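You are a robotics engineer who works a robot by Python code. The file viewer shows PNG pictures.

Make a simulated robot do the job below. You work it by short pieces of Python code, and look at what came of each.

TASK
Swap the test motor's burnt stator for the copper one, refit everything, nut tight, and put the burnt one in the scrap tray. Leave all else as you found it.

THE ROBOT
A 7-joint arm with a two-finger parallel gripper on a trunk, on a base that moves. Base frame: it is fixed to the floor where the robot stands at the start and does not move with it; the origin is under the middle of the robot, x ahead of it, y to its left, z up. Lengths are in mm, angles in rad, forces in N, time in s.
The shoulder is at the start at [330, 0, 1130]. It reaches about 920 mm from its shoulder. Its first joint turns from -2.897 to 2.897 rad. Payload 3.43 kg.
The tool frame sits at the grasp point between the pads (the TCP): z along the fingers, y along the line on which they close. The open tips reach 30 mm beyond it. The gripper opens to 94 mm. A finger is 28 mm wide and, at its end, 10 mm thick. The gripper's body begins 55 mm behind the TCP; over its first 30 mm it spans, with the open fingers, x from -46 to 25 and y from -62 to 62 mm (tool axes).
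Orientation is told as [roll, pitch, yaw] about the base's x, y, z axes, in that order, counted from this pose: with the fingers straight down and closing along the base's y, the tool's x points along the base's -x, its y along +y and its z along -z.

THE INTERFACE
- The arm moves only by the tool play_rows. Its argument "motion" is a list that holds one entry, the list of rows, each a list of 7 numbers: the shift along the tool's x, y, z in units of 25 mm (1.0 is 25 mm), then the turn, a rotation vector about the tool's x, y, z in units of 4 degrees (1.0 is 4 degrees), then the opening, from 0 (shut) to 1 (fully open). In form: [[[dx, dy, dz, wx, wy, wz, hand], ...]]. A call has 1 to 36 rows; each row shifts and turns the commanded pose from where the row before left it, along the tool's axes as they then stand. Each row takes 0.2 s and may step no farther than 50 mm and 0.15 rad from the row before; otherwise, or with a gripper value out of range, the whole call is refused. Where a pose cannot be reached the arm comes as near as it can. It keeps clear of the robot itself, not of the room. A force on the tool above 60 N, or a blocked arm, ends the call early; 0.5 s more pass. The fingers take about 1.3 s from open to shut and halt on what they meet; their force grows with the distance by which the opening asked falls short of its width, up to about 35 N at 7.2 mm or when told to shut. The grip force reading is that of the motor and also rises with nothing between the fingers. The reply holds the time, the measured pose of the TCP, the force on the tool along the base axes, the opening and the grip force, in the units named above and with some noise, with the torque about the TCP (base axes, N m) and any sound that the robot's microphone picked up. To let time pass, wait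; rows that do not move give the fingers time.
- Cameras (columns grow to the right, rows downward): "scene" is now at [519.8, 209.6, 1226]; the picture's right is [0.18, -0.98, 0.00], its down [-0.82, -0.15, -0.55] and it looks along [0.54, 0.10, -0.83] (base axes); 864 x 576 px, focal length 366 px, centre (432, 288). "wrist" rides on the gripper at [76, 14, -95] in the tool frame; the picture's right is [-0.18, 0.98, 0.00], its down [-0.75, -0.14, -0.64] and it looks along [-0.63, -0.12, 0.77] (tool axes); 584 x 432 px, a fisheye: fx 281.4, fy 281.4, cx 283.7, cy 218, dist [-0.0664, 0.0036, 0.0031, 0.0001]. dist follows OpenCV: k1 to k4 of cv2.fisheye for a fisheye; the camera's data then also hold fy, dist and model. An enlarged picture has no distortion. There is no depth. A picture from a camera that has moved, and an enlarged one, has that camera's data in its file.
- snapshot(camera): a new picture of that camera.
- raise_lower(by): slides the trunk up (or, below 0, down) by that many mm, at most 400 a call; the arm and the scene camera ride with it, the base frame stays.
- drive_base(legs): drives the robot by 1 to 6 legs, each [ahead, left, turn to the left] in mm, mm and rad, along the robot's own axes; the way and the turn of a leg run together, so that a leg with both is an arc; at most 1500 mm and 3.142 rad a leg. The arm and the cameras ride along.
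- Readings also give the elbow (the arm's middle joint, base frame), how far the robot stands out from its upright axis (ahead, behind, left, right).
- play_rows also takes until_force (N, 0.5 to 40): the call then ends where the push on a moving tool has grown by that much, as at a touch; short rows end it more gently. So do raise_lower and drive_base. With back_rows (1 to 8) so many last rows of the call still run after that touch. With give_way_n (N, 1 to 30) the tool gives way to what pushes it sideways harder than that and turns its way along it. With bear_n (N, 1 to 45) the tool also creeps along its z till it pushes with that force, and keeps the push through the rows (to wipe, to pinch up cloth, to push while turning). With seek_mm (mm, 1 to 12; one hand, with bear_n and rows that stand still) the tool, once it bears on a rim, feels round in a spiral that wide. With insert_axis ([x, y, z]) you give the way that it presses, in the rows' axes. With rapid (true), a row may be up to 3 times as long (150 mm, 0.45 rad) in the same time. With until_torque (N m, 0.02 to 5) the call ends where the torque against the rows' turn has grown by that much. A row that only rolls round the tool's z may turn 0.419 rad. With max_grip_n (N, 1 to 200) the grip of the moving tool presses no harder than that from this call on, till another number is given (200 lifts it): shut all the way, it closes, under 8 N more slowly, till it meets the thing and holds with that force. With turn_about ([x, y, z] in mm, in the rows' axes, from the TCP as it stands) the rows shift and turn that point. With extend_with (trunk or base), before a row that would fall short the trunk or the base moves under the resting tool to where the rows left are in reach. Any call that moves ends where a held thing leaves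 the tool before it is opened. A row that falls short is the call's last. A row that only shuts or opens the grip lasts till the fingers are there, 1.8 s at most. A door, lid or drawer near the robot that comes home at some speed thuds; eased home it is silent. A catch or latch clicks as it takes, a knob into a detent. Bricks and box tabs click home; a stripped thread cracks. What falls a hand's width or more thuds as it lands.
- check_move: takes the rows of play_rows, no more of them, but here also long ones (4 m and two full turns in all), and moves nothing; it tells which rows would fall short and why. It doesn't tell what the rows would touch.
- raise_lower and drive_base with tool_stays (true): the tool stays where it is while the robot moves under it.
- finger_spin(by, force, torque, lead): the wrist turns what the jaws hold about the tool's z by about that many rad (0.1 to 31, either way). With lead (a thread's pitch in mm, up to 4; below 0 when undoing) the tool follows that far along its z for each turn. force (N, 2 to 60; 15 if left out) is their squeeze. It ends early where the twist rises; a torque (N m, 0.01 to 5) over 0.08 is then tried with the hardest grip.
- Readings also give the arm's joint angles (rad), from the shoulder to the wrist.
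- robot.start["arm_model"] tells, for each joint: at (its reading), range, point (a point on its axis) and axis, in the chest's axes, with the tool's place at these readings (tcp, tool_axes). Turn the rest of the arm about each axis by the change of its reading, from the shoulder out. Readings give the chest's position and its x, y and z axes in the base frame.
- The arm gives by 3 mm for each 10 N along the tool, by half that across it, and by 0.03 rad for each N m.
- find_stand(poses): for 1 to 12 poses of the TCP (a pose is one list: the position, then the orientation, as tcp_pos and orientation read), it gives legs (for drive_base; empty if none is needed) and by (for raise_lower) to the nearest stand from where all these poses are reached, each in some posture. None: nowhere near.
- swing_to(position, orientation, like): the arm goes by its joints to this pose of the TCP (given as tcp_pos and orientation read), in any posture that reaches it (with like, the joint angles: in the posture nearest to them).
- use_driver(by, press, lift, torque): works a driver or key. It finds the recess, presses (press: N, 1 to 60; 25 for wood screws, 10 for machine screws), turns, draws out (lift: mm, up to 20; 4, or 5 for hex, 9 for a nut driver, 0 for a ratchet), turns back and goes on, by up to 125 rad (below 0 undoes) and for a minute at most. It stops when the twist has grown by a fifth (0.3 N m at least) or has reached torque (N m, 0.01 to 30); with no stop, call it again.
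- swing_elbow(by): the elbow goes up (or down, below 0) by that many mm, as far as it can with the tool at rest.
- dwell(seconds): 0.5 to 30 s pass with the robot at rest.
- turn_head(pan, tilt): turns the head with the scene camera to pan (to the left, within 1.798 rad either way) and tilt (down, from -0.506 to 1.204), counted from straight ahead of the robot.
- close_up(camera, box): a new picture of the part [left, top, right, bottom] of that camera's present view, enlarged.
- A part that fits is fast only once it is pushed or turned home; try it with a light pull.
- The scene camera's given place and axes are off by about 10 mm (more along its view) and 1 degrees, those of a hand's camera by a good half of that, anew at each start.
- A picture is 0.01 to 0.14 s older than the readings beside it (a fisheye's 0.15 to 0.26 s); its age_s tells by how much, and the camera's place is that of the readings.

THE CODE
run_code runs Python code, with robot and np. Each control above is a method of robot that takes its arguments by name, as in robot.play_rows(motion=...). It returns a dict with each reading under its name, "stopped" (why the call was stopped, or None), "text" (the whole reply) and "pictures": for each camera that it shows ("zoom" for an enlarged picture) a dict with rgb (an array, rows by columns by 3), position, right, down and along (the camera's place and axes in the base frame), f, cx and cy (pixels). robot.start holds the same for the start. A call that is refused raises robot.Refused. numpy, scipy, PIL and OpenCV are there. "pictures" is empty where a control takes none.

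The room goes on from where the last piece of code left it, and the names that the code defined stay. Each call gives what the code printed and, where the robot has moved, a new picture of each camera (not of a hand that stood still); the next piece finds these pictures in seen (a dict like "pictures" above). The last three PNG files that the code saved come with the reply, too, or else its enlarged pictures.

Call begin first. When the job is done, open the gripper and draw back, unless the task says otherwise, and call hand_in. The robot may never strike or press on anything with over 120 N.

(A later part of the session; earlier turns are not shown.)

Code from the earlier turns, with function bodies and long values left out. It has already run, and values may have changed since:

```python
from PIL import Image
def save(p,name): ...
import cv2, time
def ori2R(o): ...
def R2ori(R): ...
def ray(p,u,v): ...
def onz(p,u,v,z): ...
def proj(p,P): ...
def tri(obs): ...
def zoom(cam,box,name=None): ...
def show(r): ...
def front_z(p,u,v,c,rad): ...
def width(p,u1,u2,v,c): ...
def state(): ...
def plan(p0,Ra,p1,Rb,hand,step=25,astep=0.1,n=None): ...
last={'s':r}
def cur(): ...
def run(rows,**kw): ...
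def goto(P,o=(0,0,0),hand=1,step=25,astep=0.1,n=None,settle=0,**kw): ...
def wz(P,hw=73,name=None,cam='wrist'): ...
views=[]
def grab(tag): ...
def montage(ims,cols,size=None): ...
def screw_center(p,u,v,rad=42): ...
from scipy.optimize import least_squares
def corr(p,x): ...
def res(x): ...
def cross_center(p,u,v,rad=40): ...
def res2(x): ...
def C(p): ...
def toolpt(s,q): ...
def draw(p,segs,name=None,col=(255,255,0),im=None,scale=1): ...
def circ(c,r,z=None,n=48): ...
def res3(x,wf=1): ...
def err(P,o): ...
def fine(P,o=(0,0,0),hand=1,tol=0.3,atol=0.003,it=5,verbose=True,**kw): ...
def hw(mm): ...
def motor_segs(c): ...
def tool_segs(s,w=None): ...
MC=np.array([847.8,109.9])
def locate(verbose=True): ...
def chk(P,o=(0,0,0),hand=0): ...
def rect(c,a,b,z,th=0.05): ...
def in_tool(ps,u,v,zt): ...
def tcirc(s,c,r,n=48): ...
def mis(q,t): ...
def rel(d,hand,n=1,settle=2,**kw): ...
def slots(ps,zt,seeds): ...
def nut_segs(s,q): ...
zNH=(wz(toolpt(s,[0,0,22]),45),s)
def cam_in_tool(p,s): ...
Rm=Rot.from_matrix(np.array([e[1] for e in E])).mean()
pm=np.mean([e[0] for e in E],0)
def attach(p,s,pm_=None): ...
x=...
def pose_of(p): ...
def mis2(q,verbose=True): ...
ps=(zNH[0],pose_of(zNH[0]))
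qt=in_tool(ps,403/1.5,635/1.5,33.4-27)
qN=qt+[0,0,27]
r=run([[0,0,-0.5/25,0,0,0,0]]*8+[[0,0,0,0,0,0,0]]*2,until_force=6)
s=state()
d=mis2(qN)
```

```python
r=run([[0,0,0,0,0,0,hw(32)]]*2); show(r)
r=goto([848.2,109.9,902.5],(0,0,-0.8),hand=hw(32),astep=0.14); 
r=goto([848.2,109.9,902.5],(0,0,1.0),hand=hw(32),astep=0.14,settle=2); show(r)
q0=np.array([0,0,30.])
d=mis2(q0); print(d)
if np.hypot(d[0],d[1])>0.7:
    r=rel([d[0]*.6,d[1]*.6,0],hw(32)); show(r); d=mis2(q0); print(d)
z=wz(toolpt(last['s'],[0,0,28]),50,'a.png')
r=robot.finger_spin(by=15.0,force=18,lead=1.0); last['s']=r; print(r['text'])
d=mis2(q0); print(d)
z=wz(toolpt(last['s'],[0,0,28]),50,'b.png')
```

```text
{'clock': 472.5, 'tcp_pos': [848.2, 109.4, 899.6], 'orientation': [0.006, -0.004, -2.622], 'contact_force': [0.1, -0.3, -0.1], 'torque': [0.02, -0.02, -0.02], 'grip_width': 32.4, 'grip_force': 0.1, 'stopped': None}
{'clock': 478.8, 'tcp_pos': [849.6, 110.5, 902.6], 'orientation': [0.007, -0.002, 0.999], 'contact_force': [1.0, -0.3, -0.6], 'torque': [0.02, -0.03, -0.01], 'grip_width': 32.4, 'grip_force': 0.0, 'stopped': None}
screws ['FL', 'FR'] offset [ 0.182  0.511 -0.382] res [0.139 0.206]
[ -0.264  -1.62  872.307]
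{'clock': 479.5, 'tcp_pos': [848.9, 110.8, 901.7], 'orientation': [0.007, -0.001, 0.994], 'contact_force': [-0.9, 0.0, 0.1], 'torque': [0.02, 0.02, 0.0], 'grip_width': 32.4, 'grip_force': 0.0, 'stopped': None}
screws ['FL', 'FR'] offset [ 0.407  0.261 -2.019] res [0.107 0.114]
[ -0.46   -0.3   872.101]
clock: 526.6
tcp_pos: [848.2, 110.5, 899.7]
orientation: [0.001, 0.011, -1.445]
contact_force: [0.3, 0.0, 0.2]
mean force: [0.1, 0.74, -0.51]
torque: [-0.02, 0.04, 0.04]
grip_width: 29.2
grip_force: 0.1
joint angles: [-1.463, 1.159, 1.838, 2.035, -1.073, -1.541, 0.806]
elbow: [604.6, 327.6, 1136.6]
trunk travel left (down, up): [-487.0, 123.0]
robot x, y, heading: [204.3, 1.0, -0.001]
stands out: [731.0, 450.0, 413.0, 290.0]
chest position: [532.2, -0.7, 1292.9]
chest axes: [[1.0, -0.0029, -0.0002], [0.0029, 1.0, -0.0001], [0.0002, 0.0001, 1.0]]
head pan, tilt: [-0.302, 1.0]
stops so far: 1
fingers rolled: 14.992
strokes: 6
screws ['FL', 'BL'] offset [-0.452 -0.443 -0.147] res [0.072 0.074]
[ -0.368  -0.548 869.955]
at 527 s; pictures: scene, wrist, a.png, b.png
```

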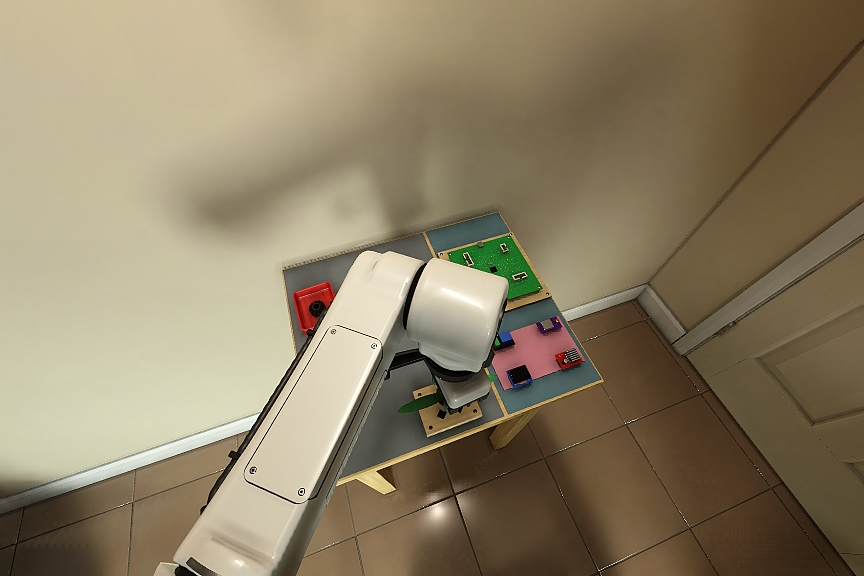

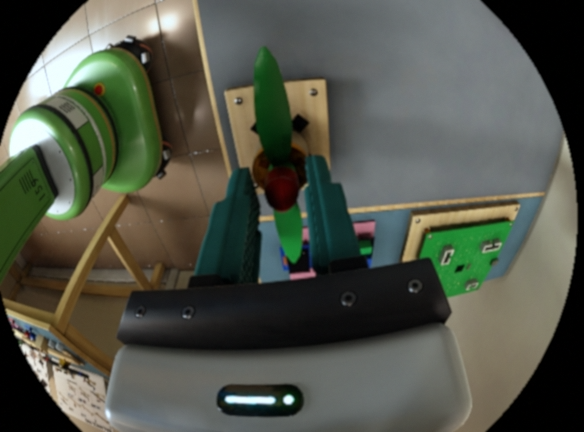

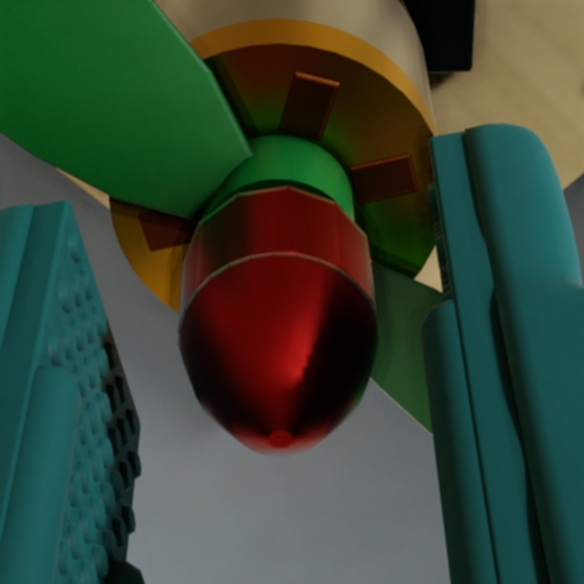

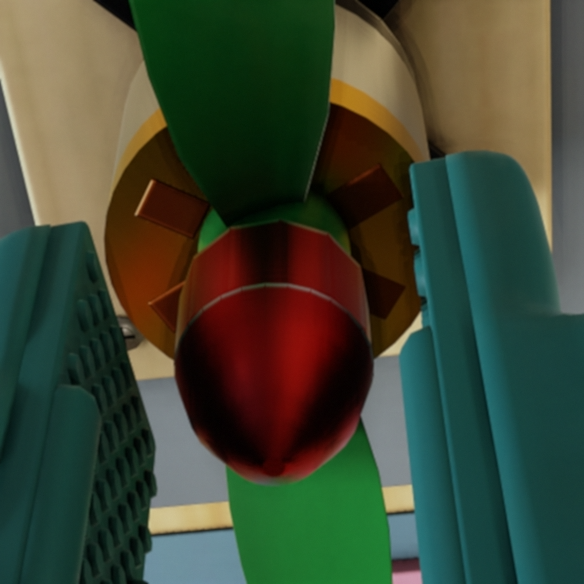

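```python
r=robot.finger_spin(by=16.0,force=18,lead=1.0); last['s']=r; print(r['text'])
d=mis2(q0); print(d)
z=wz(toolpt(last['s'],[0,0,28]),50,'b.png')
```

```text
clock: 595.0
tcp_pos: [847.1, 110.1, 896.2]
orientation: [0.009, -0.009, 0.406]
contact_force: [0.6, -0.2, -0.8]
mean force: [-0.12, -0.08, 0.05]
torque: [-0.02, 0.0, 0.02]
grip_width: 29.2
grip_force: 0.1
joint angles: [-1.649, 0.602, 1.536, 2.089, -0.661, -2.009, -0.611]
elbow: [552.0, 213.8, 986.3]
trunk travel left (down, up): [-488.0, 122.0]
robot x, y, heading: [204.3, 1.0, -0.001]
stands out: [707.0, 450.0, 290.0, 290.0]
chest position: [530.6, -2.2, 1293.4]
chest axes: [[1.0, -0.0029, -0.0001], [0.0029, 1.0, -0.0001], [0.0001, 0.0001, 1.0]]
head pan, tilt: [-0.302, 1.0]
stops so far: 1
fingers rolled: 13.858
strokes: 9
screws ['FL', 'FR'] offset [ 0.678  0.388 -0.122] res [0.078 0.079]
[  0.247  -0.193 866.591]
at 595 s; pictures: scene, wrist, b.png
```

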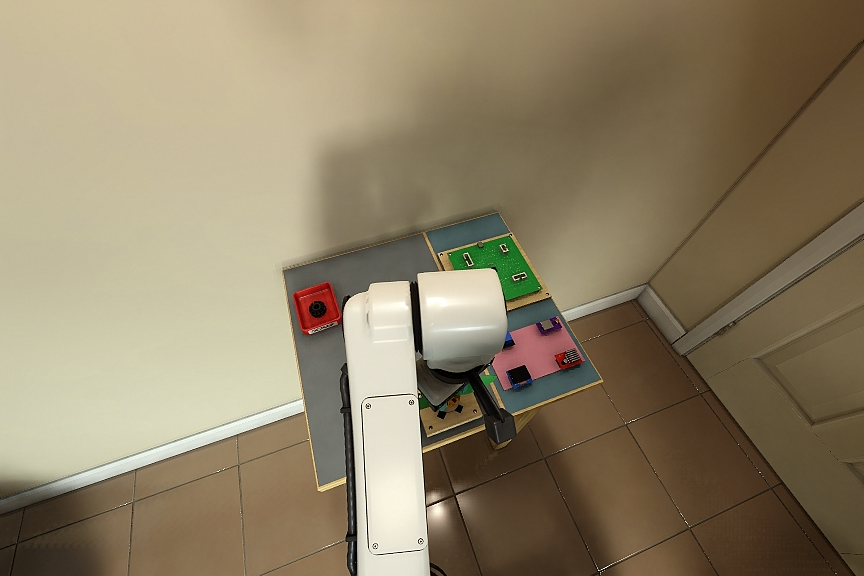

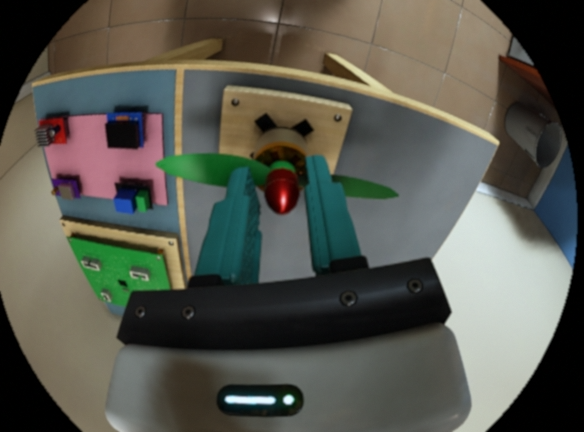

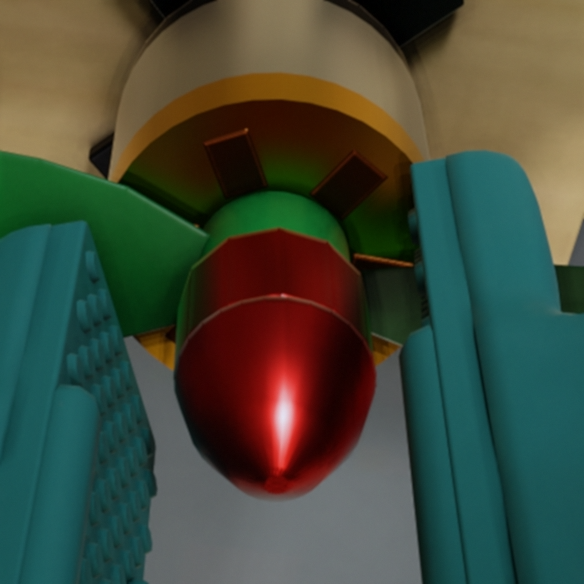

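```python
r=rel([0,0,40],hw(34),n=8); show(r)
r=robot.swing_elbow(by=150); last['s']=r; print(r['text'])
r=goto([*MC,932],(0,0,0.0),hand=hw(34),step=5,settle=2); s=state(); last['s']=s; show(s)
t=locate(); Mt=MC+t[:2]
z=wz([*MC,872],45)
def stack_segs(Mt,dz): return [circ(Mt,17.6,855.6+dz),circ(Mt,9.3,865+dz),circ(Mt,9.3,877.3+dz),circ(Mt,1,892+dz)]
draw(C(z),stack_segs(Mt,t[2]),'a.png',col=(0,255,255),scale=1.5);
```

```text
{'clock': 597.1, 'tcp_pos': [848.9, 108.1, 936.2], 'orientation': [0.01, -0.009, 0.406], 'contact_force': [-0.3, -0.5, -0.4], 'torque': [-0.05, -0.02, 0.01], 'grip_width': 34.2, 'grip_force': 0.1, 'stopped': None}
clock: 598.7
tcp_pos: [848.8, 108.2, 936.1]
orientation: [0.01, -0.01, 0.406]
contact_force: [0.1, 0.6, -0.7]
torque: [0.02, 0.0, -0.01]
grip_width: 34.2
grip_force: 0.2
joint angles: [-1.426, 1.276, 1.817, 2.084, -1.182, -1.515, -1.117]
elbow: [619.2, 343.0, 1175.8]
trunk travel left (down, up): [-488.0, 122.0]
robot x, y, heading: [204.3, 1.0, -0.001]
stands out: [735.0, 450.0, 423.0, 290.0]
chest position: [530.6, -2.0, 1293.0]
chest axes: [[1.0, -0.0029, -0.0001], [0.0029, 1.0, -0.0001], [0.0001, 0.0001, 1.0]]
head pan, tilt: [-0.302, 1.0]
stops so far: 1
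{'clock': 600.6, 'tcp_pos': [848.0, 110.7, 931.8], 'orientation': [0.003, -0.004, -0.003], 'contact_force': [0.0, 0.1, 0.6], 'torque': [0.01, 0.02, 0.0], 'grip_width': 34.2, 'grip_force': 0.2, 'stopped': None}
screws ['FL', 'FR'] offset [-0.614  0.618 -0.742] res [0.034 0.035]
at 601 s; pictures: scene, wrist, a.png
```

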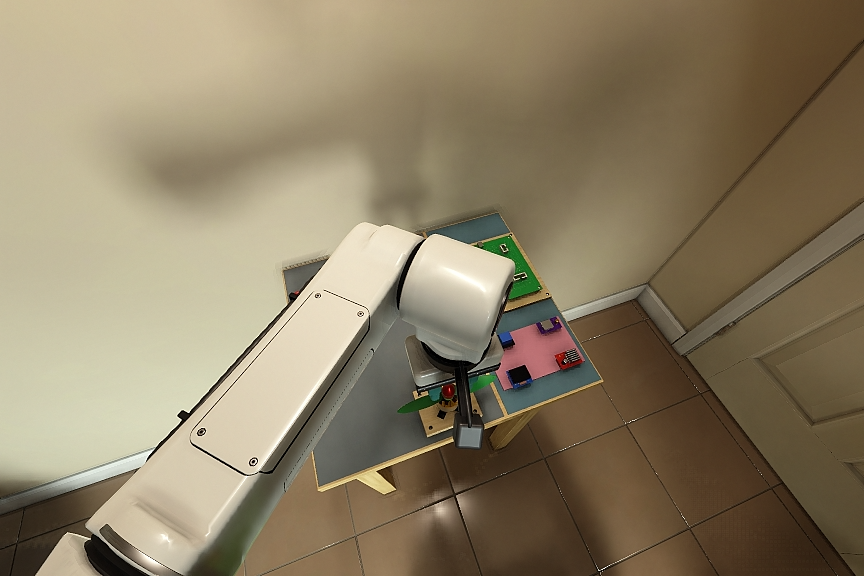

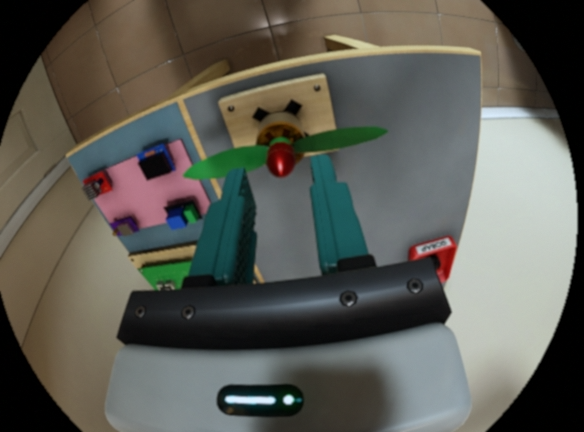

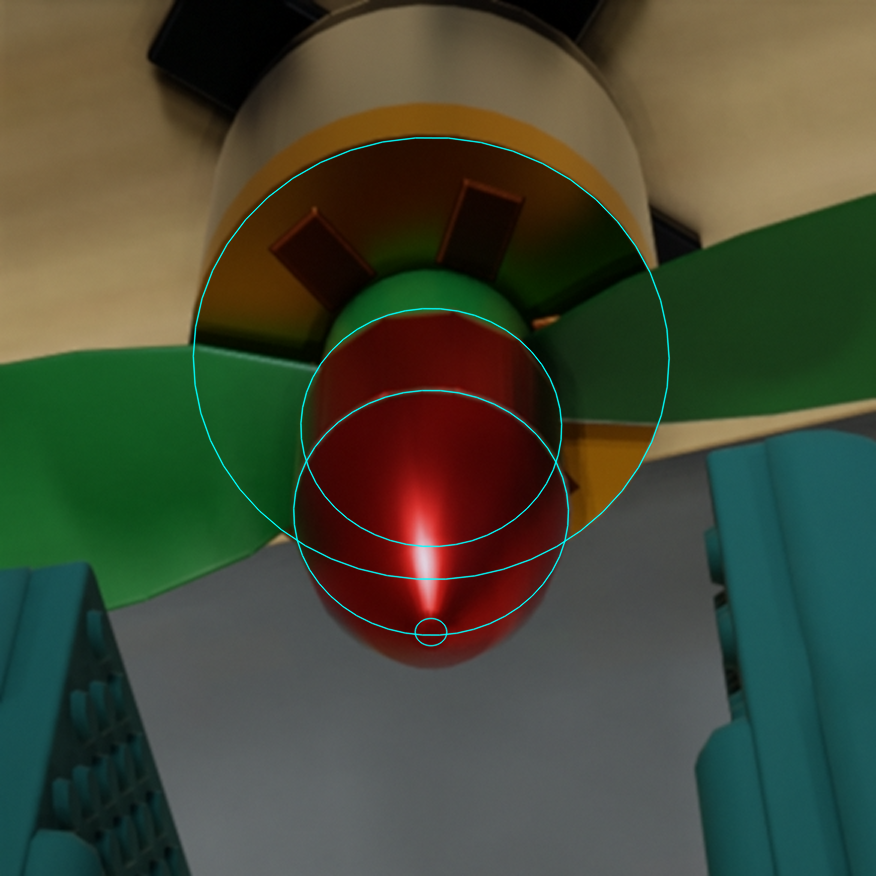

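```python
r=goto([*MC,915],(0,0,0.4),hand=hw(32),step=5,settle=1)
d=mis2(q0); print(d)
r=rel([d[0]*.7,d[1]*.7,868-d[2]],hw(32),n=6,until_force=3); show(r)
d=mis2(q0); print(d)
r=run([[0,0,0,0,0,0,0]],max_grip_n=200); s=state(); last['s']=s; show(s)
def tq(n=4):
    T=[];
    for i in range(n):
        s=state(); T.append(s['torque'][2])
    last['s']=s
    return np.mean(T)
print('tz',tq())
zt0=wz(toolpt(last['s'],[0,0,28]),50,'a.png')
for i in range(10):
    r=run([[0,0,0,0,0,0.5,0]]+[[0,0,0,0,0,0,0]]*2)
    T=tq(); print(i,r['orientation'][2],round(T,3),r['grip_width'],r['contact_force'],[l for l in r['text'].split('\n') if 'sound' in l or 'heard' in l])
    if abs(T)>0.17: break
zt1=wz(toolpt(last['s'],[0,0,28]),50,'b.png')
```

```text
screws ['FL', 'FR'] offset [ 0.754  0.606 -0.781] res [0.042 0.039]
[  1.901   0.462 885.957]
{'clock': 604.0, 'tcp_pos': [847.2, 110.4, 896.8], 'orientation': [-0.005, 0.002, 0.398], 'contact_force': [0.0, -0.2, -0.2], 'torque': [-0.02, -0.01, -0.02], 'grip_width': 32.2, 'grip_force': 0.0, 'stopped': None}
screws ['FL', 'FR'] offset [ 0.259 -0.897  0.028] res [0.109 0.119]
[  0.921  -0.306 867.813]
{'clock': 605.3, 'tcp_pos': [847.5, 110.0, 896.5], 'orientation': [-0.007, 0.002, 0.398], 'contact_force': [2.1, -1.3, -0.6], 'torque': [-0.01, -0.04, -0.02], 'grip_width': 17.8, 'grip_force': 35.0, 'stopped': None}
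tz -0.015000000000000001
0 0.364 -0.045 17.7 [-1.2, -2.3, -2.7] []
1 0.339 -0.005 17.7 [0.2, -0.1, -3.0] []
2 0.295 0.055 17.7 [2.8, -0.2, -3.6] []
3 0.261 0.05 17.5 [-0.5, 0.0, 0.2] []
4 0.226 0.032 17.4 [1.4, -1.8, -0.4] []
5 0.191 0.04 17.4 [2.1, -0.6, 0.5] []
6 0.162 0.032 17.5 [0.0, -0.3, 0.4] []
7 0.125 -0.008 17.6 [2.8, -0.7, -2.8] []
8 0.089 -0.058 17.5 [0.3, -1.9, 0.0] []
9 0.051 -0.042 17.2 [2.5, -1.6, 0.5] []
at 635 s; pictures: scene, wrist, a.png, b.png
```

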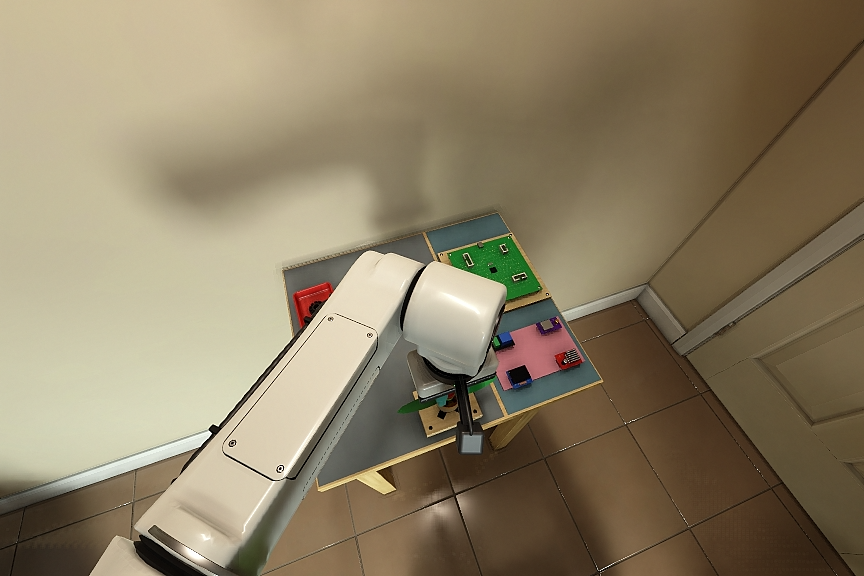

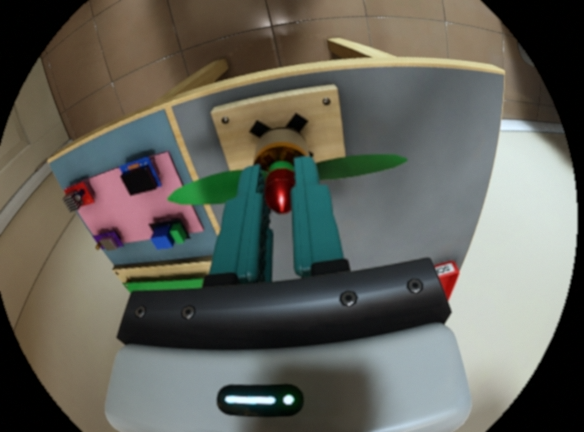

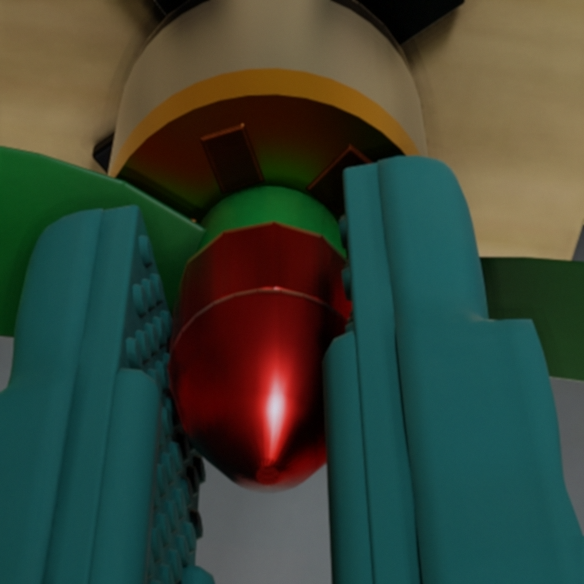

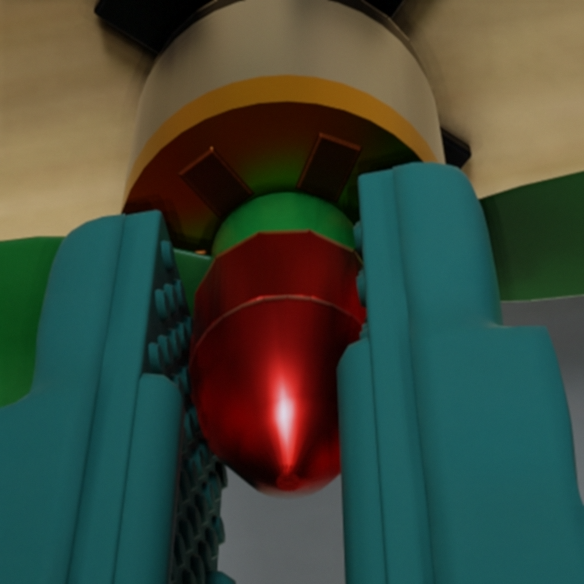

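```python
r=run([[0,0,0,0,0,1.5,0]]*8,until_torque=0.2); print(r['text'])
zt2=wz(toolpt(last['s'],[0,0,28]),50,'b.png')
for i in range(3):
    s=state(); print(s['torque'],s['contact_force'])
last['s']=s
```

```text
clock: 635.7
tcp_pos: [847.6, 110.6, 897.1]
orientation: [0.0, 0.004, -0.036]
contact_force: [-2.5, -0.3, 0.7]
torque: [0.01, 0.0, -0.06]
grip_width: 17.2
grip_force: 34.4
joint angles: [-1.407, 1.288, 1.93, 2.016, -1.157, -1.389, -0.667]
elbow: [624.1, 338.2, 1177.3]
joints allow a turn about the tool's z of: [1.222, -2.793]
trunk travel left (down, up): [-489.0, 121.0]
robot x, y, heading: [204.3, 1.0, -0.001]
stands out: [740.0, 450.0, 421.0, 290.0]
chest position: [530.6, -1.6, 1294.6]
chest axes: [[1.0, -0.003, -0.0001], [0.003, 1.0, -0.0001], [0.0001, 0.0001, 1.0]]
head pan, tilt: [-0.302, 1.0]
stops so far: 1
stopped in row 3: the torque grew by the amount asked; the commanded pose is now the measured one
[-0.04, 0.02, -0.04] [-0.6, 0.7, 0.4]
[-0.09, 0.02, 0.03] [-0.7, 0.1, 0.9]
[-0.07, 0.03, 0.03] [-0.5, -0.5, 0.8]
at 637 s; pictures: scene, wrist, b.png
```

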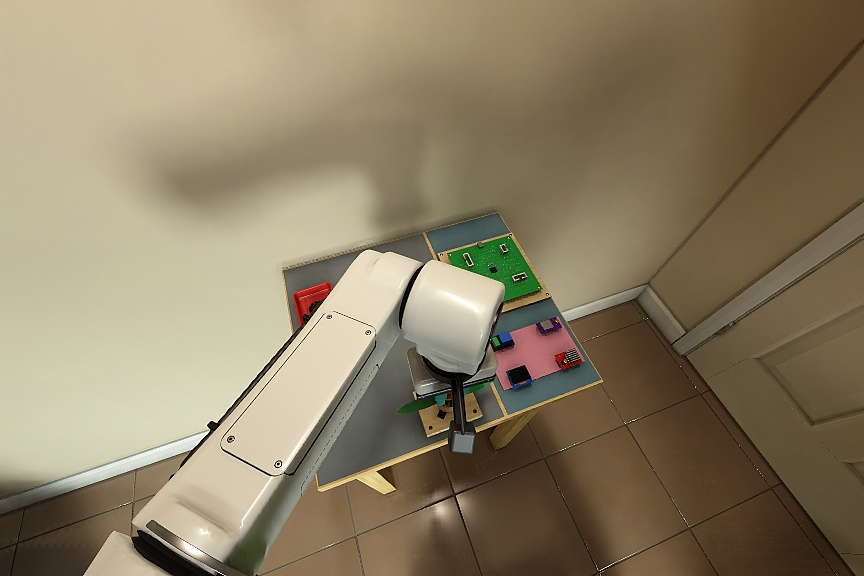

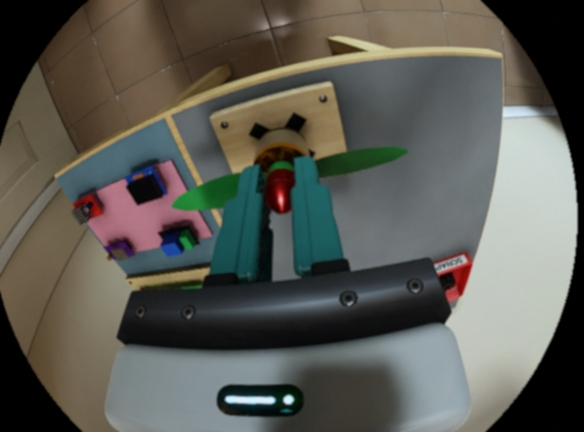

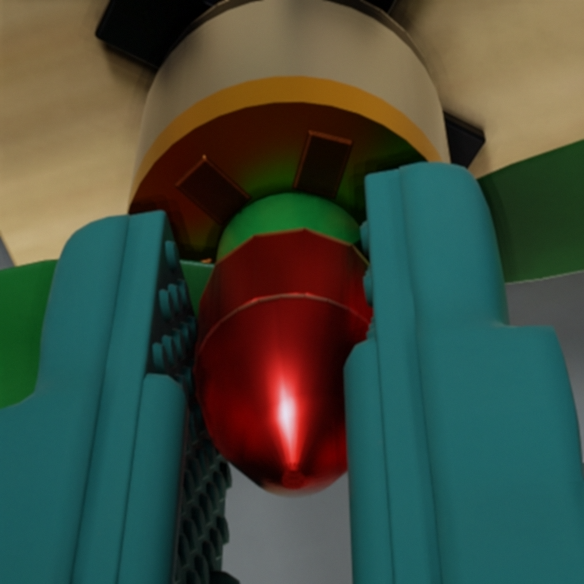

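```python
r=robot.finger_spin(by=1.5,force=35,torque=0.3,lead=1.0); last['s']=r; print(r['text'])
d=mis2(q0); print(d)
zt3=wz(toolpt(last['s'],[0,0,28]),50,'b.png')
```

```text
clock: 653.4
tcp_pos: [849.6, 107.8, 897.7]
orientation: [0.003, 0.008, -0.481]
contact_force: [0.3, 0.1, -0.4]
mean force: [0.22, 0.67, -0.49]
torque: [0.04, -0.01, 0.01]
grip_width: 27.9
grip_force: 0.1
joint angles: [-1.559, 0.895, 1.693, 2.044, -0.911, -1.78, 0.019]
elbow: [570.5, 286.7, 1058.5]
trunk travel left (down, up): [-489.0, 121.0]
robot x, y, heading: [204.4, 1.0, -0.001]
stands out: [725.0, 450.0, 370.0, 290.0]
chest position: [530.6, -1.6, 1294.9]
chest axes: [[1.0, -0.0029, -0.0002], [0.0029, 1.0, -0.0001], [0.0002, 0.0001, 1.0]]
head pan, tilt: [-0.302, 1.0]
stops so far: 1
fingers rolled: 1.501
strokes: 2
screws ['FL', 'FR'] offset [ 0.715  1.211 -0.498] res [0.041 0.04 ]
[  0.307   0.697 868.207]
at 653 s; pictures: scene, wrist, b.png
```

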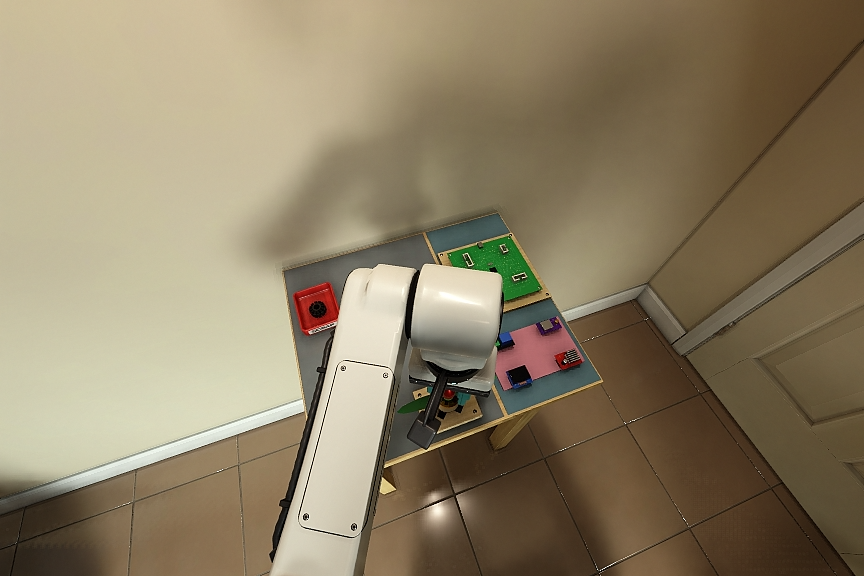

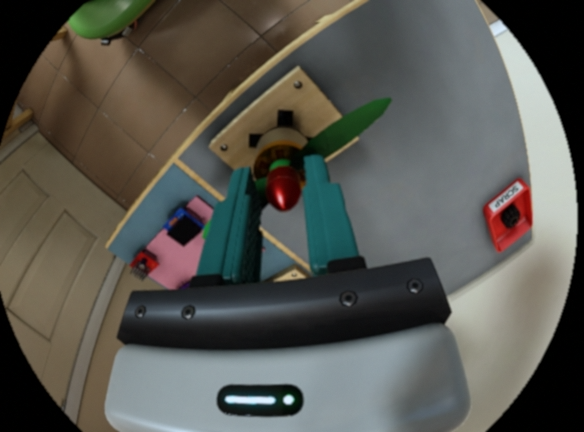

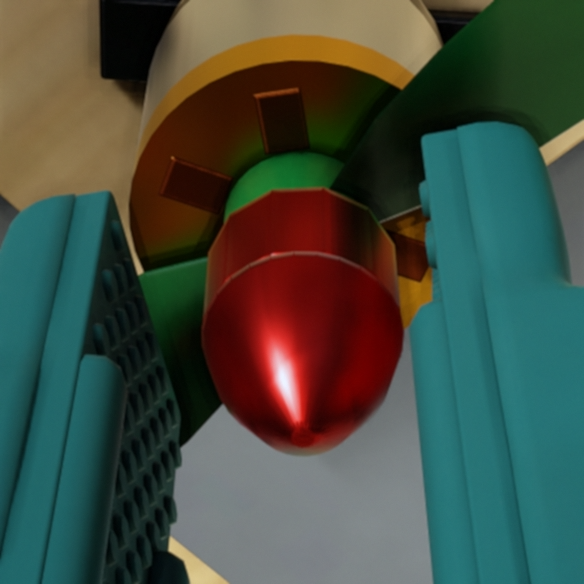

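```python
def vang(p,pts,tip):
    p=C(p); c=onz(p,*tip,892)[:2]
    P=np.array([onz(p,u,v,865)[:2] for u,v in pts])
    # circle of known radius through the corners
    so=least_squares(lambda c_:np.linalg.norm(P-c_,axis=1)-9.3,c); c=so.x
    a=np.degrees(np.arctan2(*(P-c).T[::-1]))%30
    return np.round(a,1),c
print('t0',vang(zt0,[(194,262),(229,234),(275,223),(323,236)],(267,473)))
print('t1',vang(zt1,[(221,258),(260,233),(308,230),(351,251)],(287,477)))
print('t2',vang(zt2,[(219,266),(256,237),(304,230),(349,245)],(294,477)))
print('t3',vang(zt3,[(232,214),(275,191),(325,188),(368,209)],(303,433)))
def crop(p,c,n=130,k=3): 
    im=cv2.getRectSubPix(np.ascontiguousarray(p['rgb']).astype(np.uint8),(2*n,n),c)
    return cv2.resize(np.clip((im/255.)**0.6*255,0,255).astype(np.uint8),None,fx=k,fy=k,interpolation=cv2.INTER_CUBIC)
Image.fromarray(montage([crop(zt0,(270,250)),crop(zt1,(283,255)),crop(zt2,(290,255)),crop(zt3,(300,215))],2)).save('a.png')
```

```text
t0 (array([ 9.7, 10.3, 11.6, 11.4]), array([848.493, 109.565]))
t1 (array([ 9.6, 10. , 11.4, 11.5]), array([849.213, 110.816]))
t2 (array([12.3, 11.5, 12.2, 12.9]), array([849.191, 111.321]))
t3 (array([9.3, 8.8, 8.8, 9.2]), array([848.599, 111.233]))
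at 653 s; pictures: a.png
```

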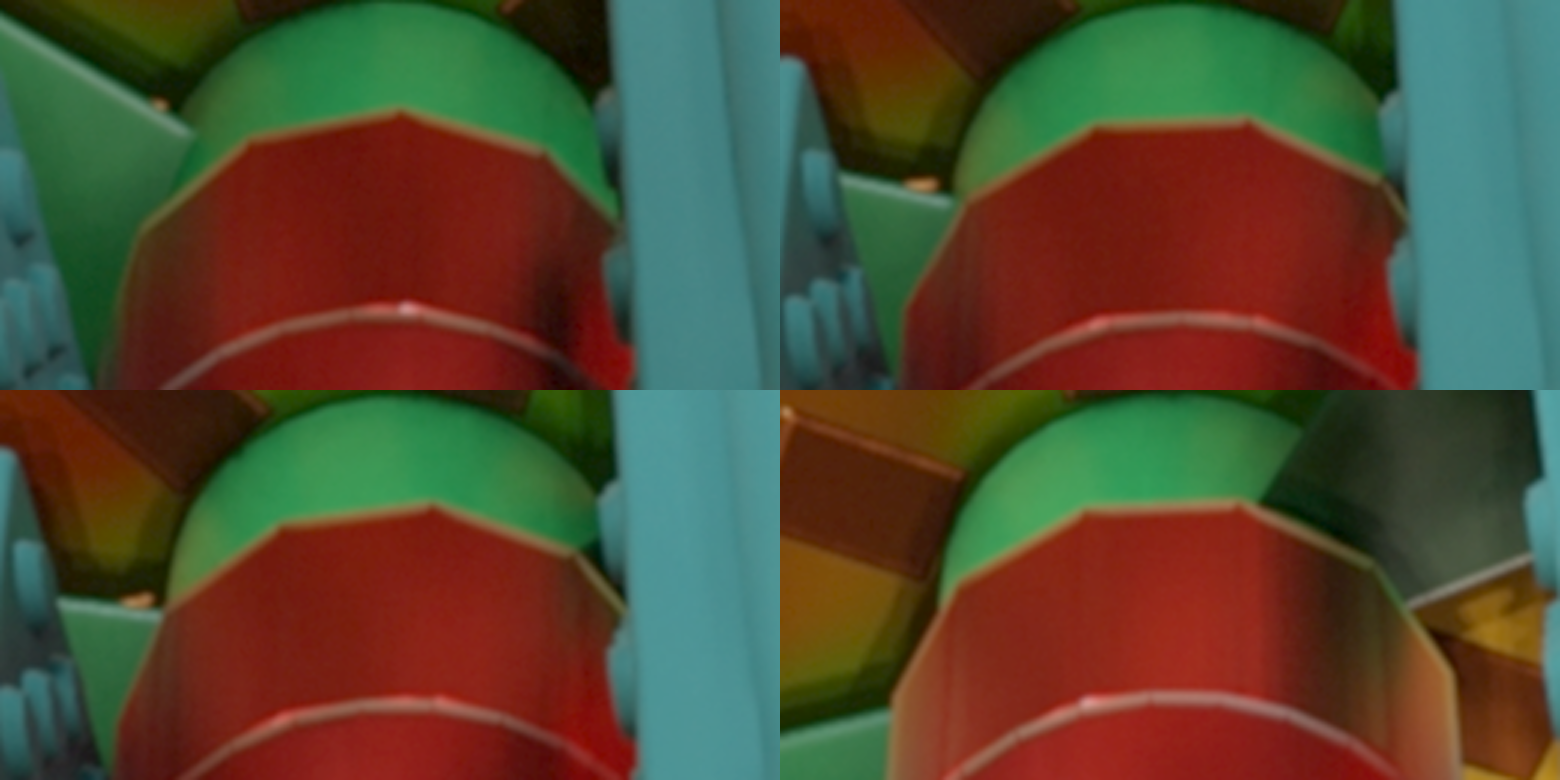

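```python
r=rel([0,0,50],hw(40),n=8); show(r)
r=robot.swing_elbow(by=100); last['s']=r
r=goto([865,110,960],(0,-0.3,0),hand=1,step=10,astep=0.08,settle=2); s=state(); last['s']=s; show(s)
z=wz([*MC,862],45)
i0=views[10]['z']
def crop3(p,P,half=26):
    p=C(p); u,v=proj(p,P)[0]; sc=p['f']/((np.array(P)-p['position'])@p['along'])
    n=int(2*half*sc); return cv2.resize(cv2.getRectSubPix(np.ascontiguousarray(p['rgb']).astype(np.uint8),(n,n),(u,v)),(600,600),interpolation=cv2.INTER_CUBIC)
z=wz([858,105,835],80)
Image.fromarray(montage([crop3(i0,[*MC,855],36),crop3(z,[*MC,855],36)],2)).save('a.png')
r=goto([870,230,970],(0,0,0),hand=1,step=15,astep=0.08); show(r)
rows=plan(r['tcp_pos'],ori2R(r['orientation']),[720,400,1000],ori2R([0,0,0]),1,step=15)
print(robot.check_move(motion=[rows])['text'])
r=run(rows); print(r['text'])
```

```text
{'clock': 655.4, 'tcp_pos': [849.7, 109.4, 945.9], 'orientation': [0.003, 0.008, -0.481], 'contact_force': [-0.2, -0.1, -0.2], 'torque': [0.0, 0.0, -0.01], 'grip_width': 39.7, 'grip_force': 0.0, 'stopped': None}
{'clock': 659.3, 'tcp_pos': [862.9, 108.5, 961.4], 'orientation': [-0.005, -0.3, -0.002], 'contact_force': [0.7, -0.5, 0.2], 'torque': [-0.02, -0.02, 0.03], 'grip_width': 93.8, 'grip_force': 0.1, 'stopped': None}
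{'clock': 662.0, 'tcp_pos': [872.3, 231.0, 968.3], 'orientation': [0.004, -0.002, 0.004], 'contact_force': [-1.4, 0.3, 0.0], 'torque': [-0.01, 0.0, -0.02], 'grip_width': 93.8, 'grip_force': 0.1, 'stopped': None}
every row is in reach
clock: 665.7
tcp_pos: [719.4, 400.0, 1002.4]
orientation: [0.0, 0.003, -0.003]
contact_force: [0.1, -0.4, -0.3]
torque: [0.04, -0.02, 0.02]
grip_width: 93.8
grip_force: 0.0
joint angles: [-2.035, 1.534, 1.77, 1.772, -1.494, -1.386, 0.253]
elbow: [398.5, 345.7, 1272.2]
joints allow a turn about the tool's z of: [2.618, -3.491]
trunk travel left (down, up): [-489.0, 121.0]
robot x, y, heading: [204.4, 1.0, -0.001]
stands out: [562.0, 450.0, 510.0, 290.0]
chest position: [530.4, -1.7, 1292.7]
chest axes: [[1.0, -0.003, -0.0001], [0.003, 1.0, -0.0001], [0.0001, 0.0001, 1.0]]
head pan, tilt: [-0.302, 1.0]
stops so far: 1
at 666 s; pictures: scene, wrist, a.png
```

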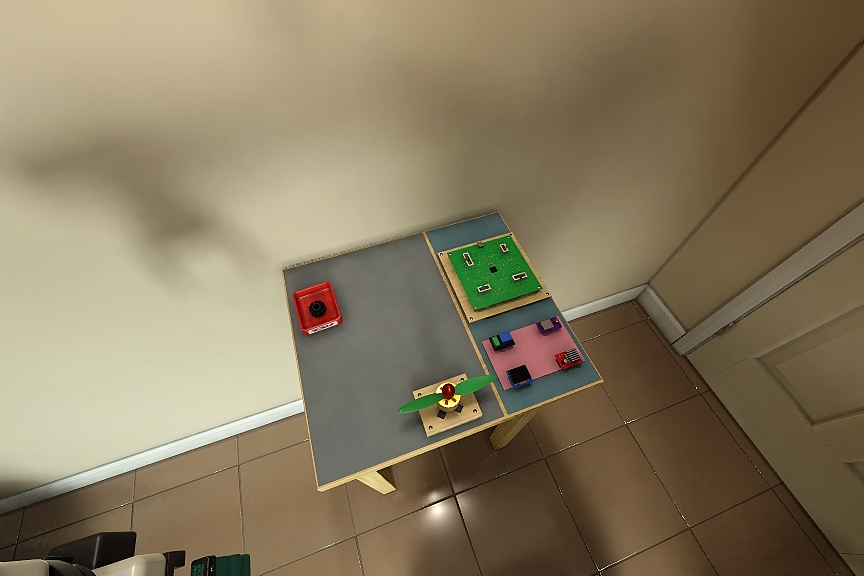

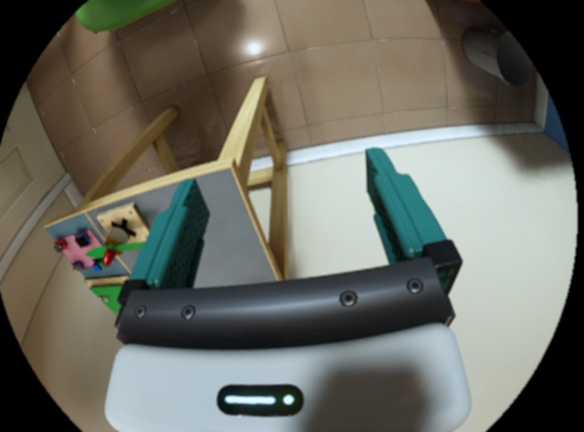

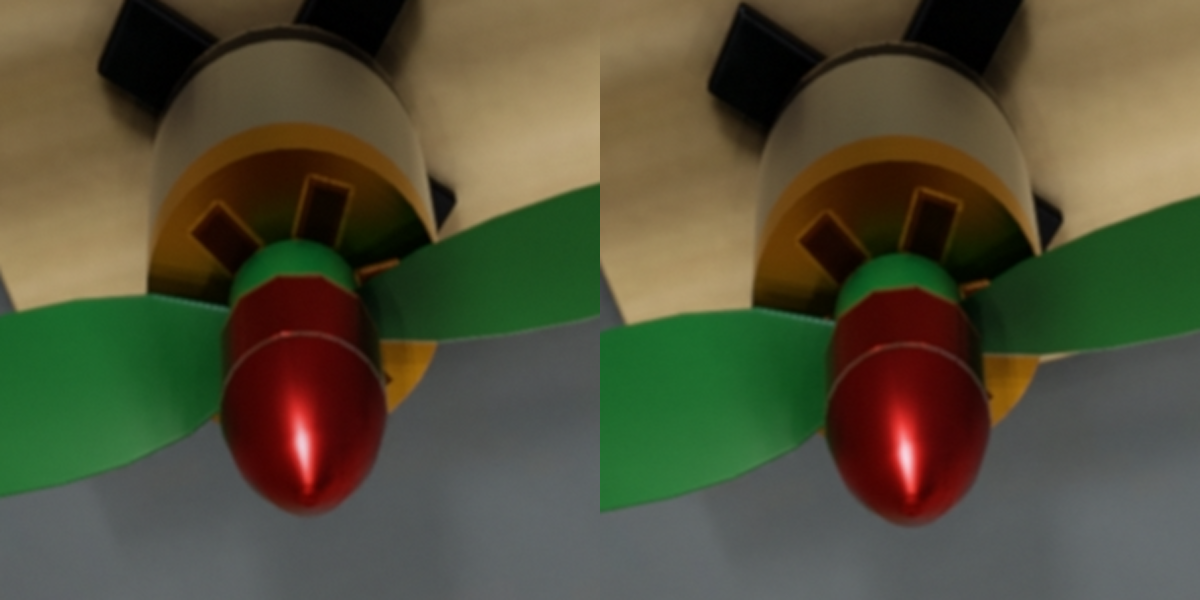

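```python
z=wz([1080,275,815],40,'c.png',cam='scene')
r=robot.drive_base(legs=[[-200,0,0]]); show(r)
r=robot.turn_head(pan=-0.2,tilt=0.45)
r=robot.raise_lower(by=-380); show(r)
z=wz([856,104,866],72,'a.png',cam='scene')
z=wz([1000,120,810],220,'b.png',cam='scene')
```

```text
{'clock': 667.6, 'tcp_pos': [514.5, 402.8, 1001.7], 'orientation': [-0.003, 0.004, 0.002], 'contact_force': [1.1, 0.5, -0.3], 'torque': [0.01, -0.02, 0.0], 'grip_width': 93.8, 'grip_force': 0.2, 'stopped': None}
{'clock': 674.2, 'tcp_pos': [515.4, 403.2, 622.1], 'orientation': [-0.003, 0.004, 0.002], 'contact_force': [0.3, -0.1, -0.3], 'torque': [0.02, 0.01, -0.01], 'grip_width': 93.8, 'grip_force': 0.1, 'stopped': None}
at 674 s; pictures: scene, wrist, c.png, a.png, b.png
```

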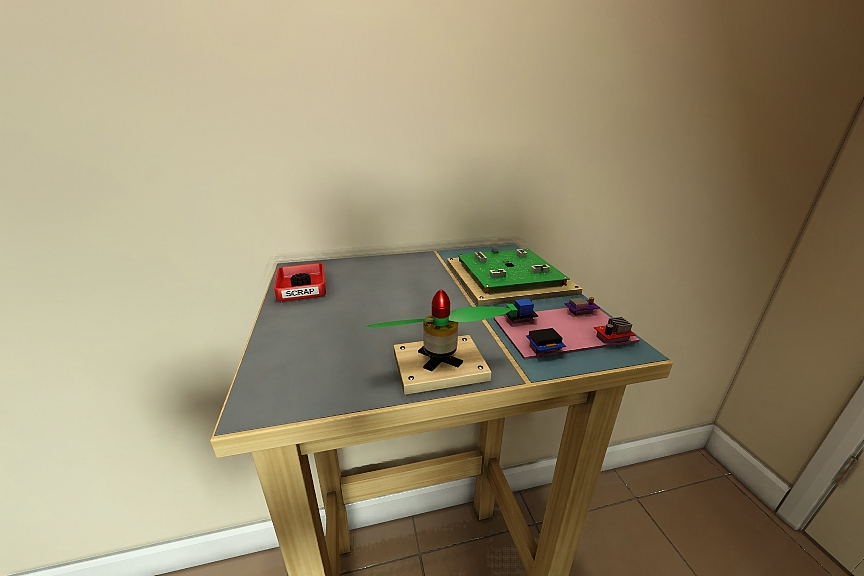

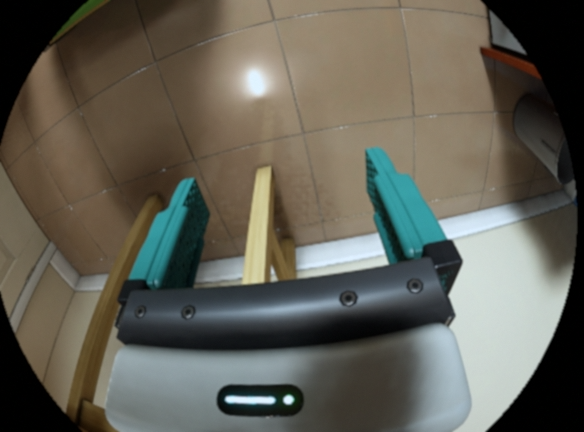

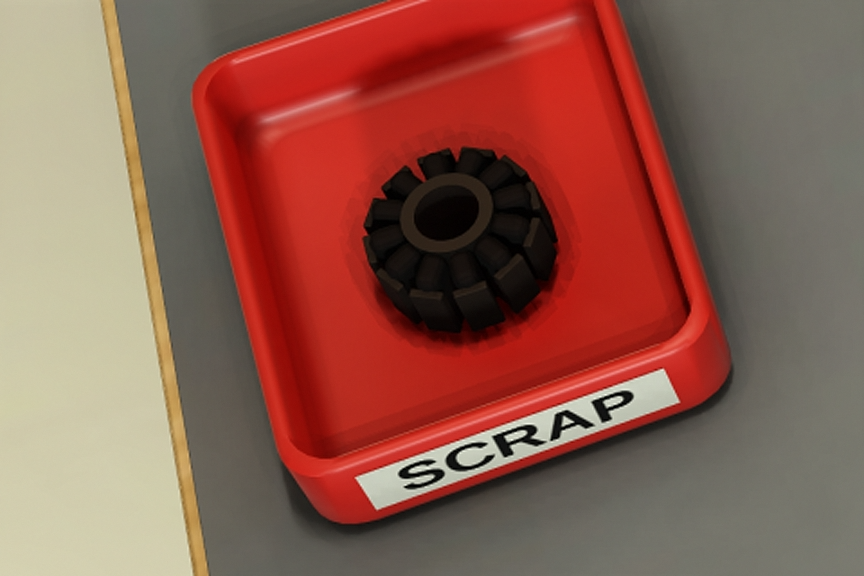

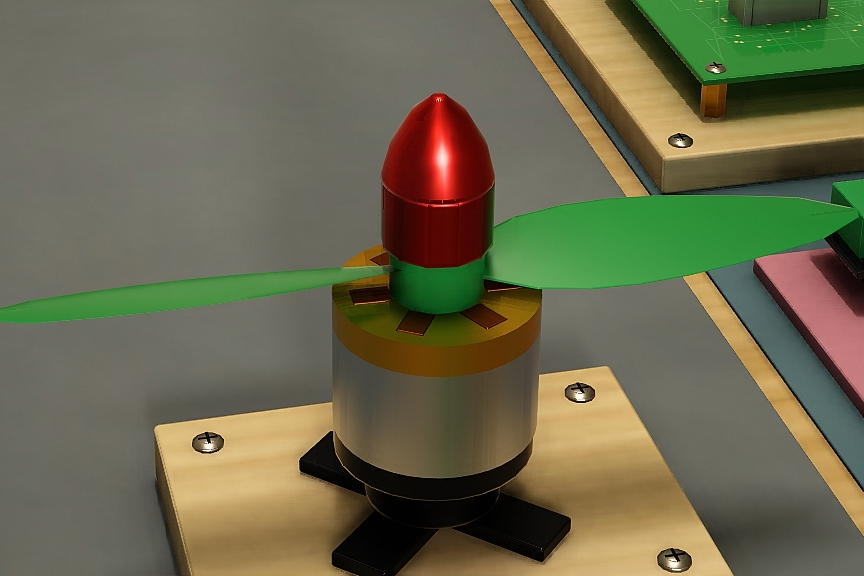

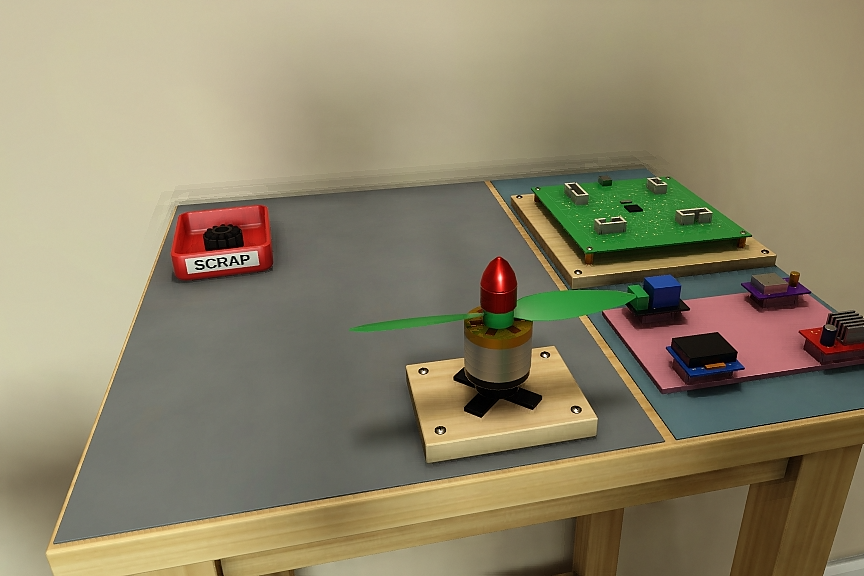

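Request:
hand_in()

```text
Handed in.
```

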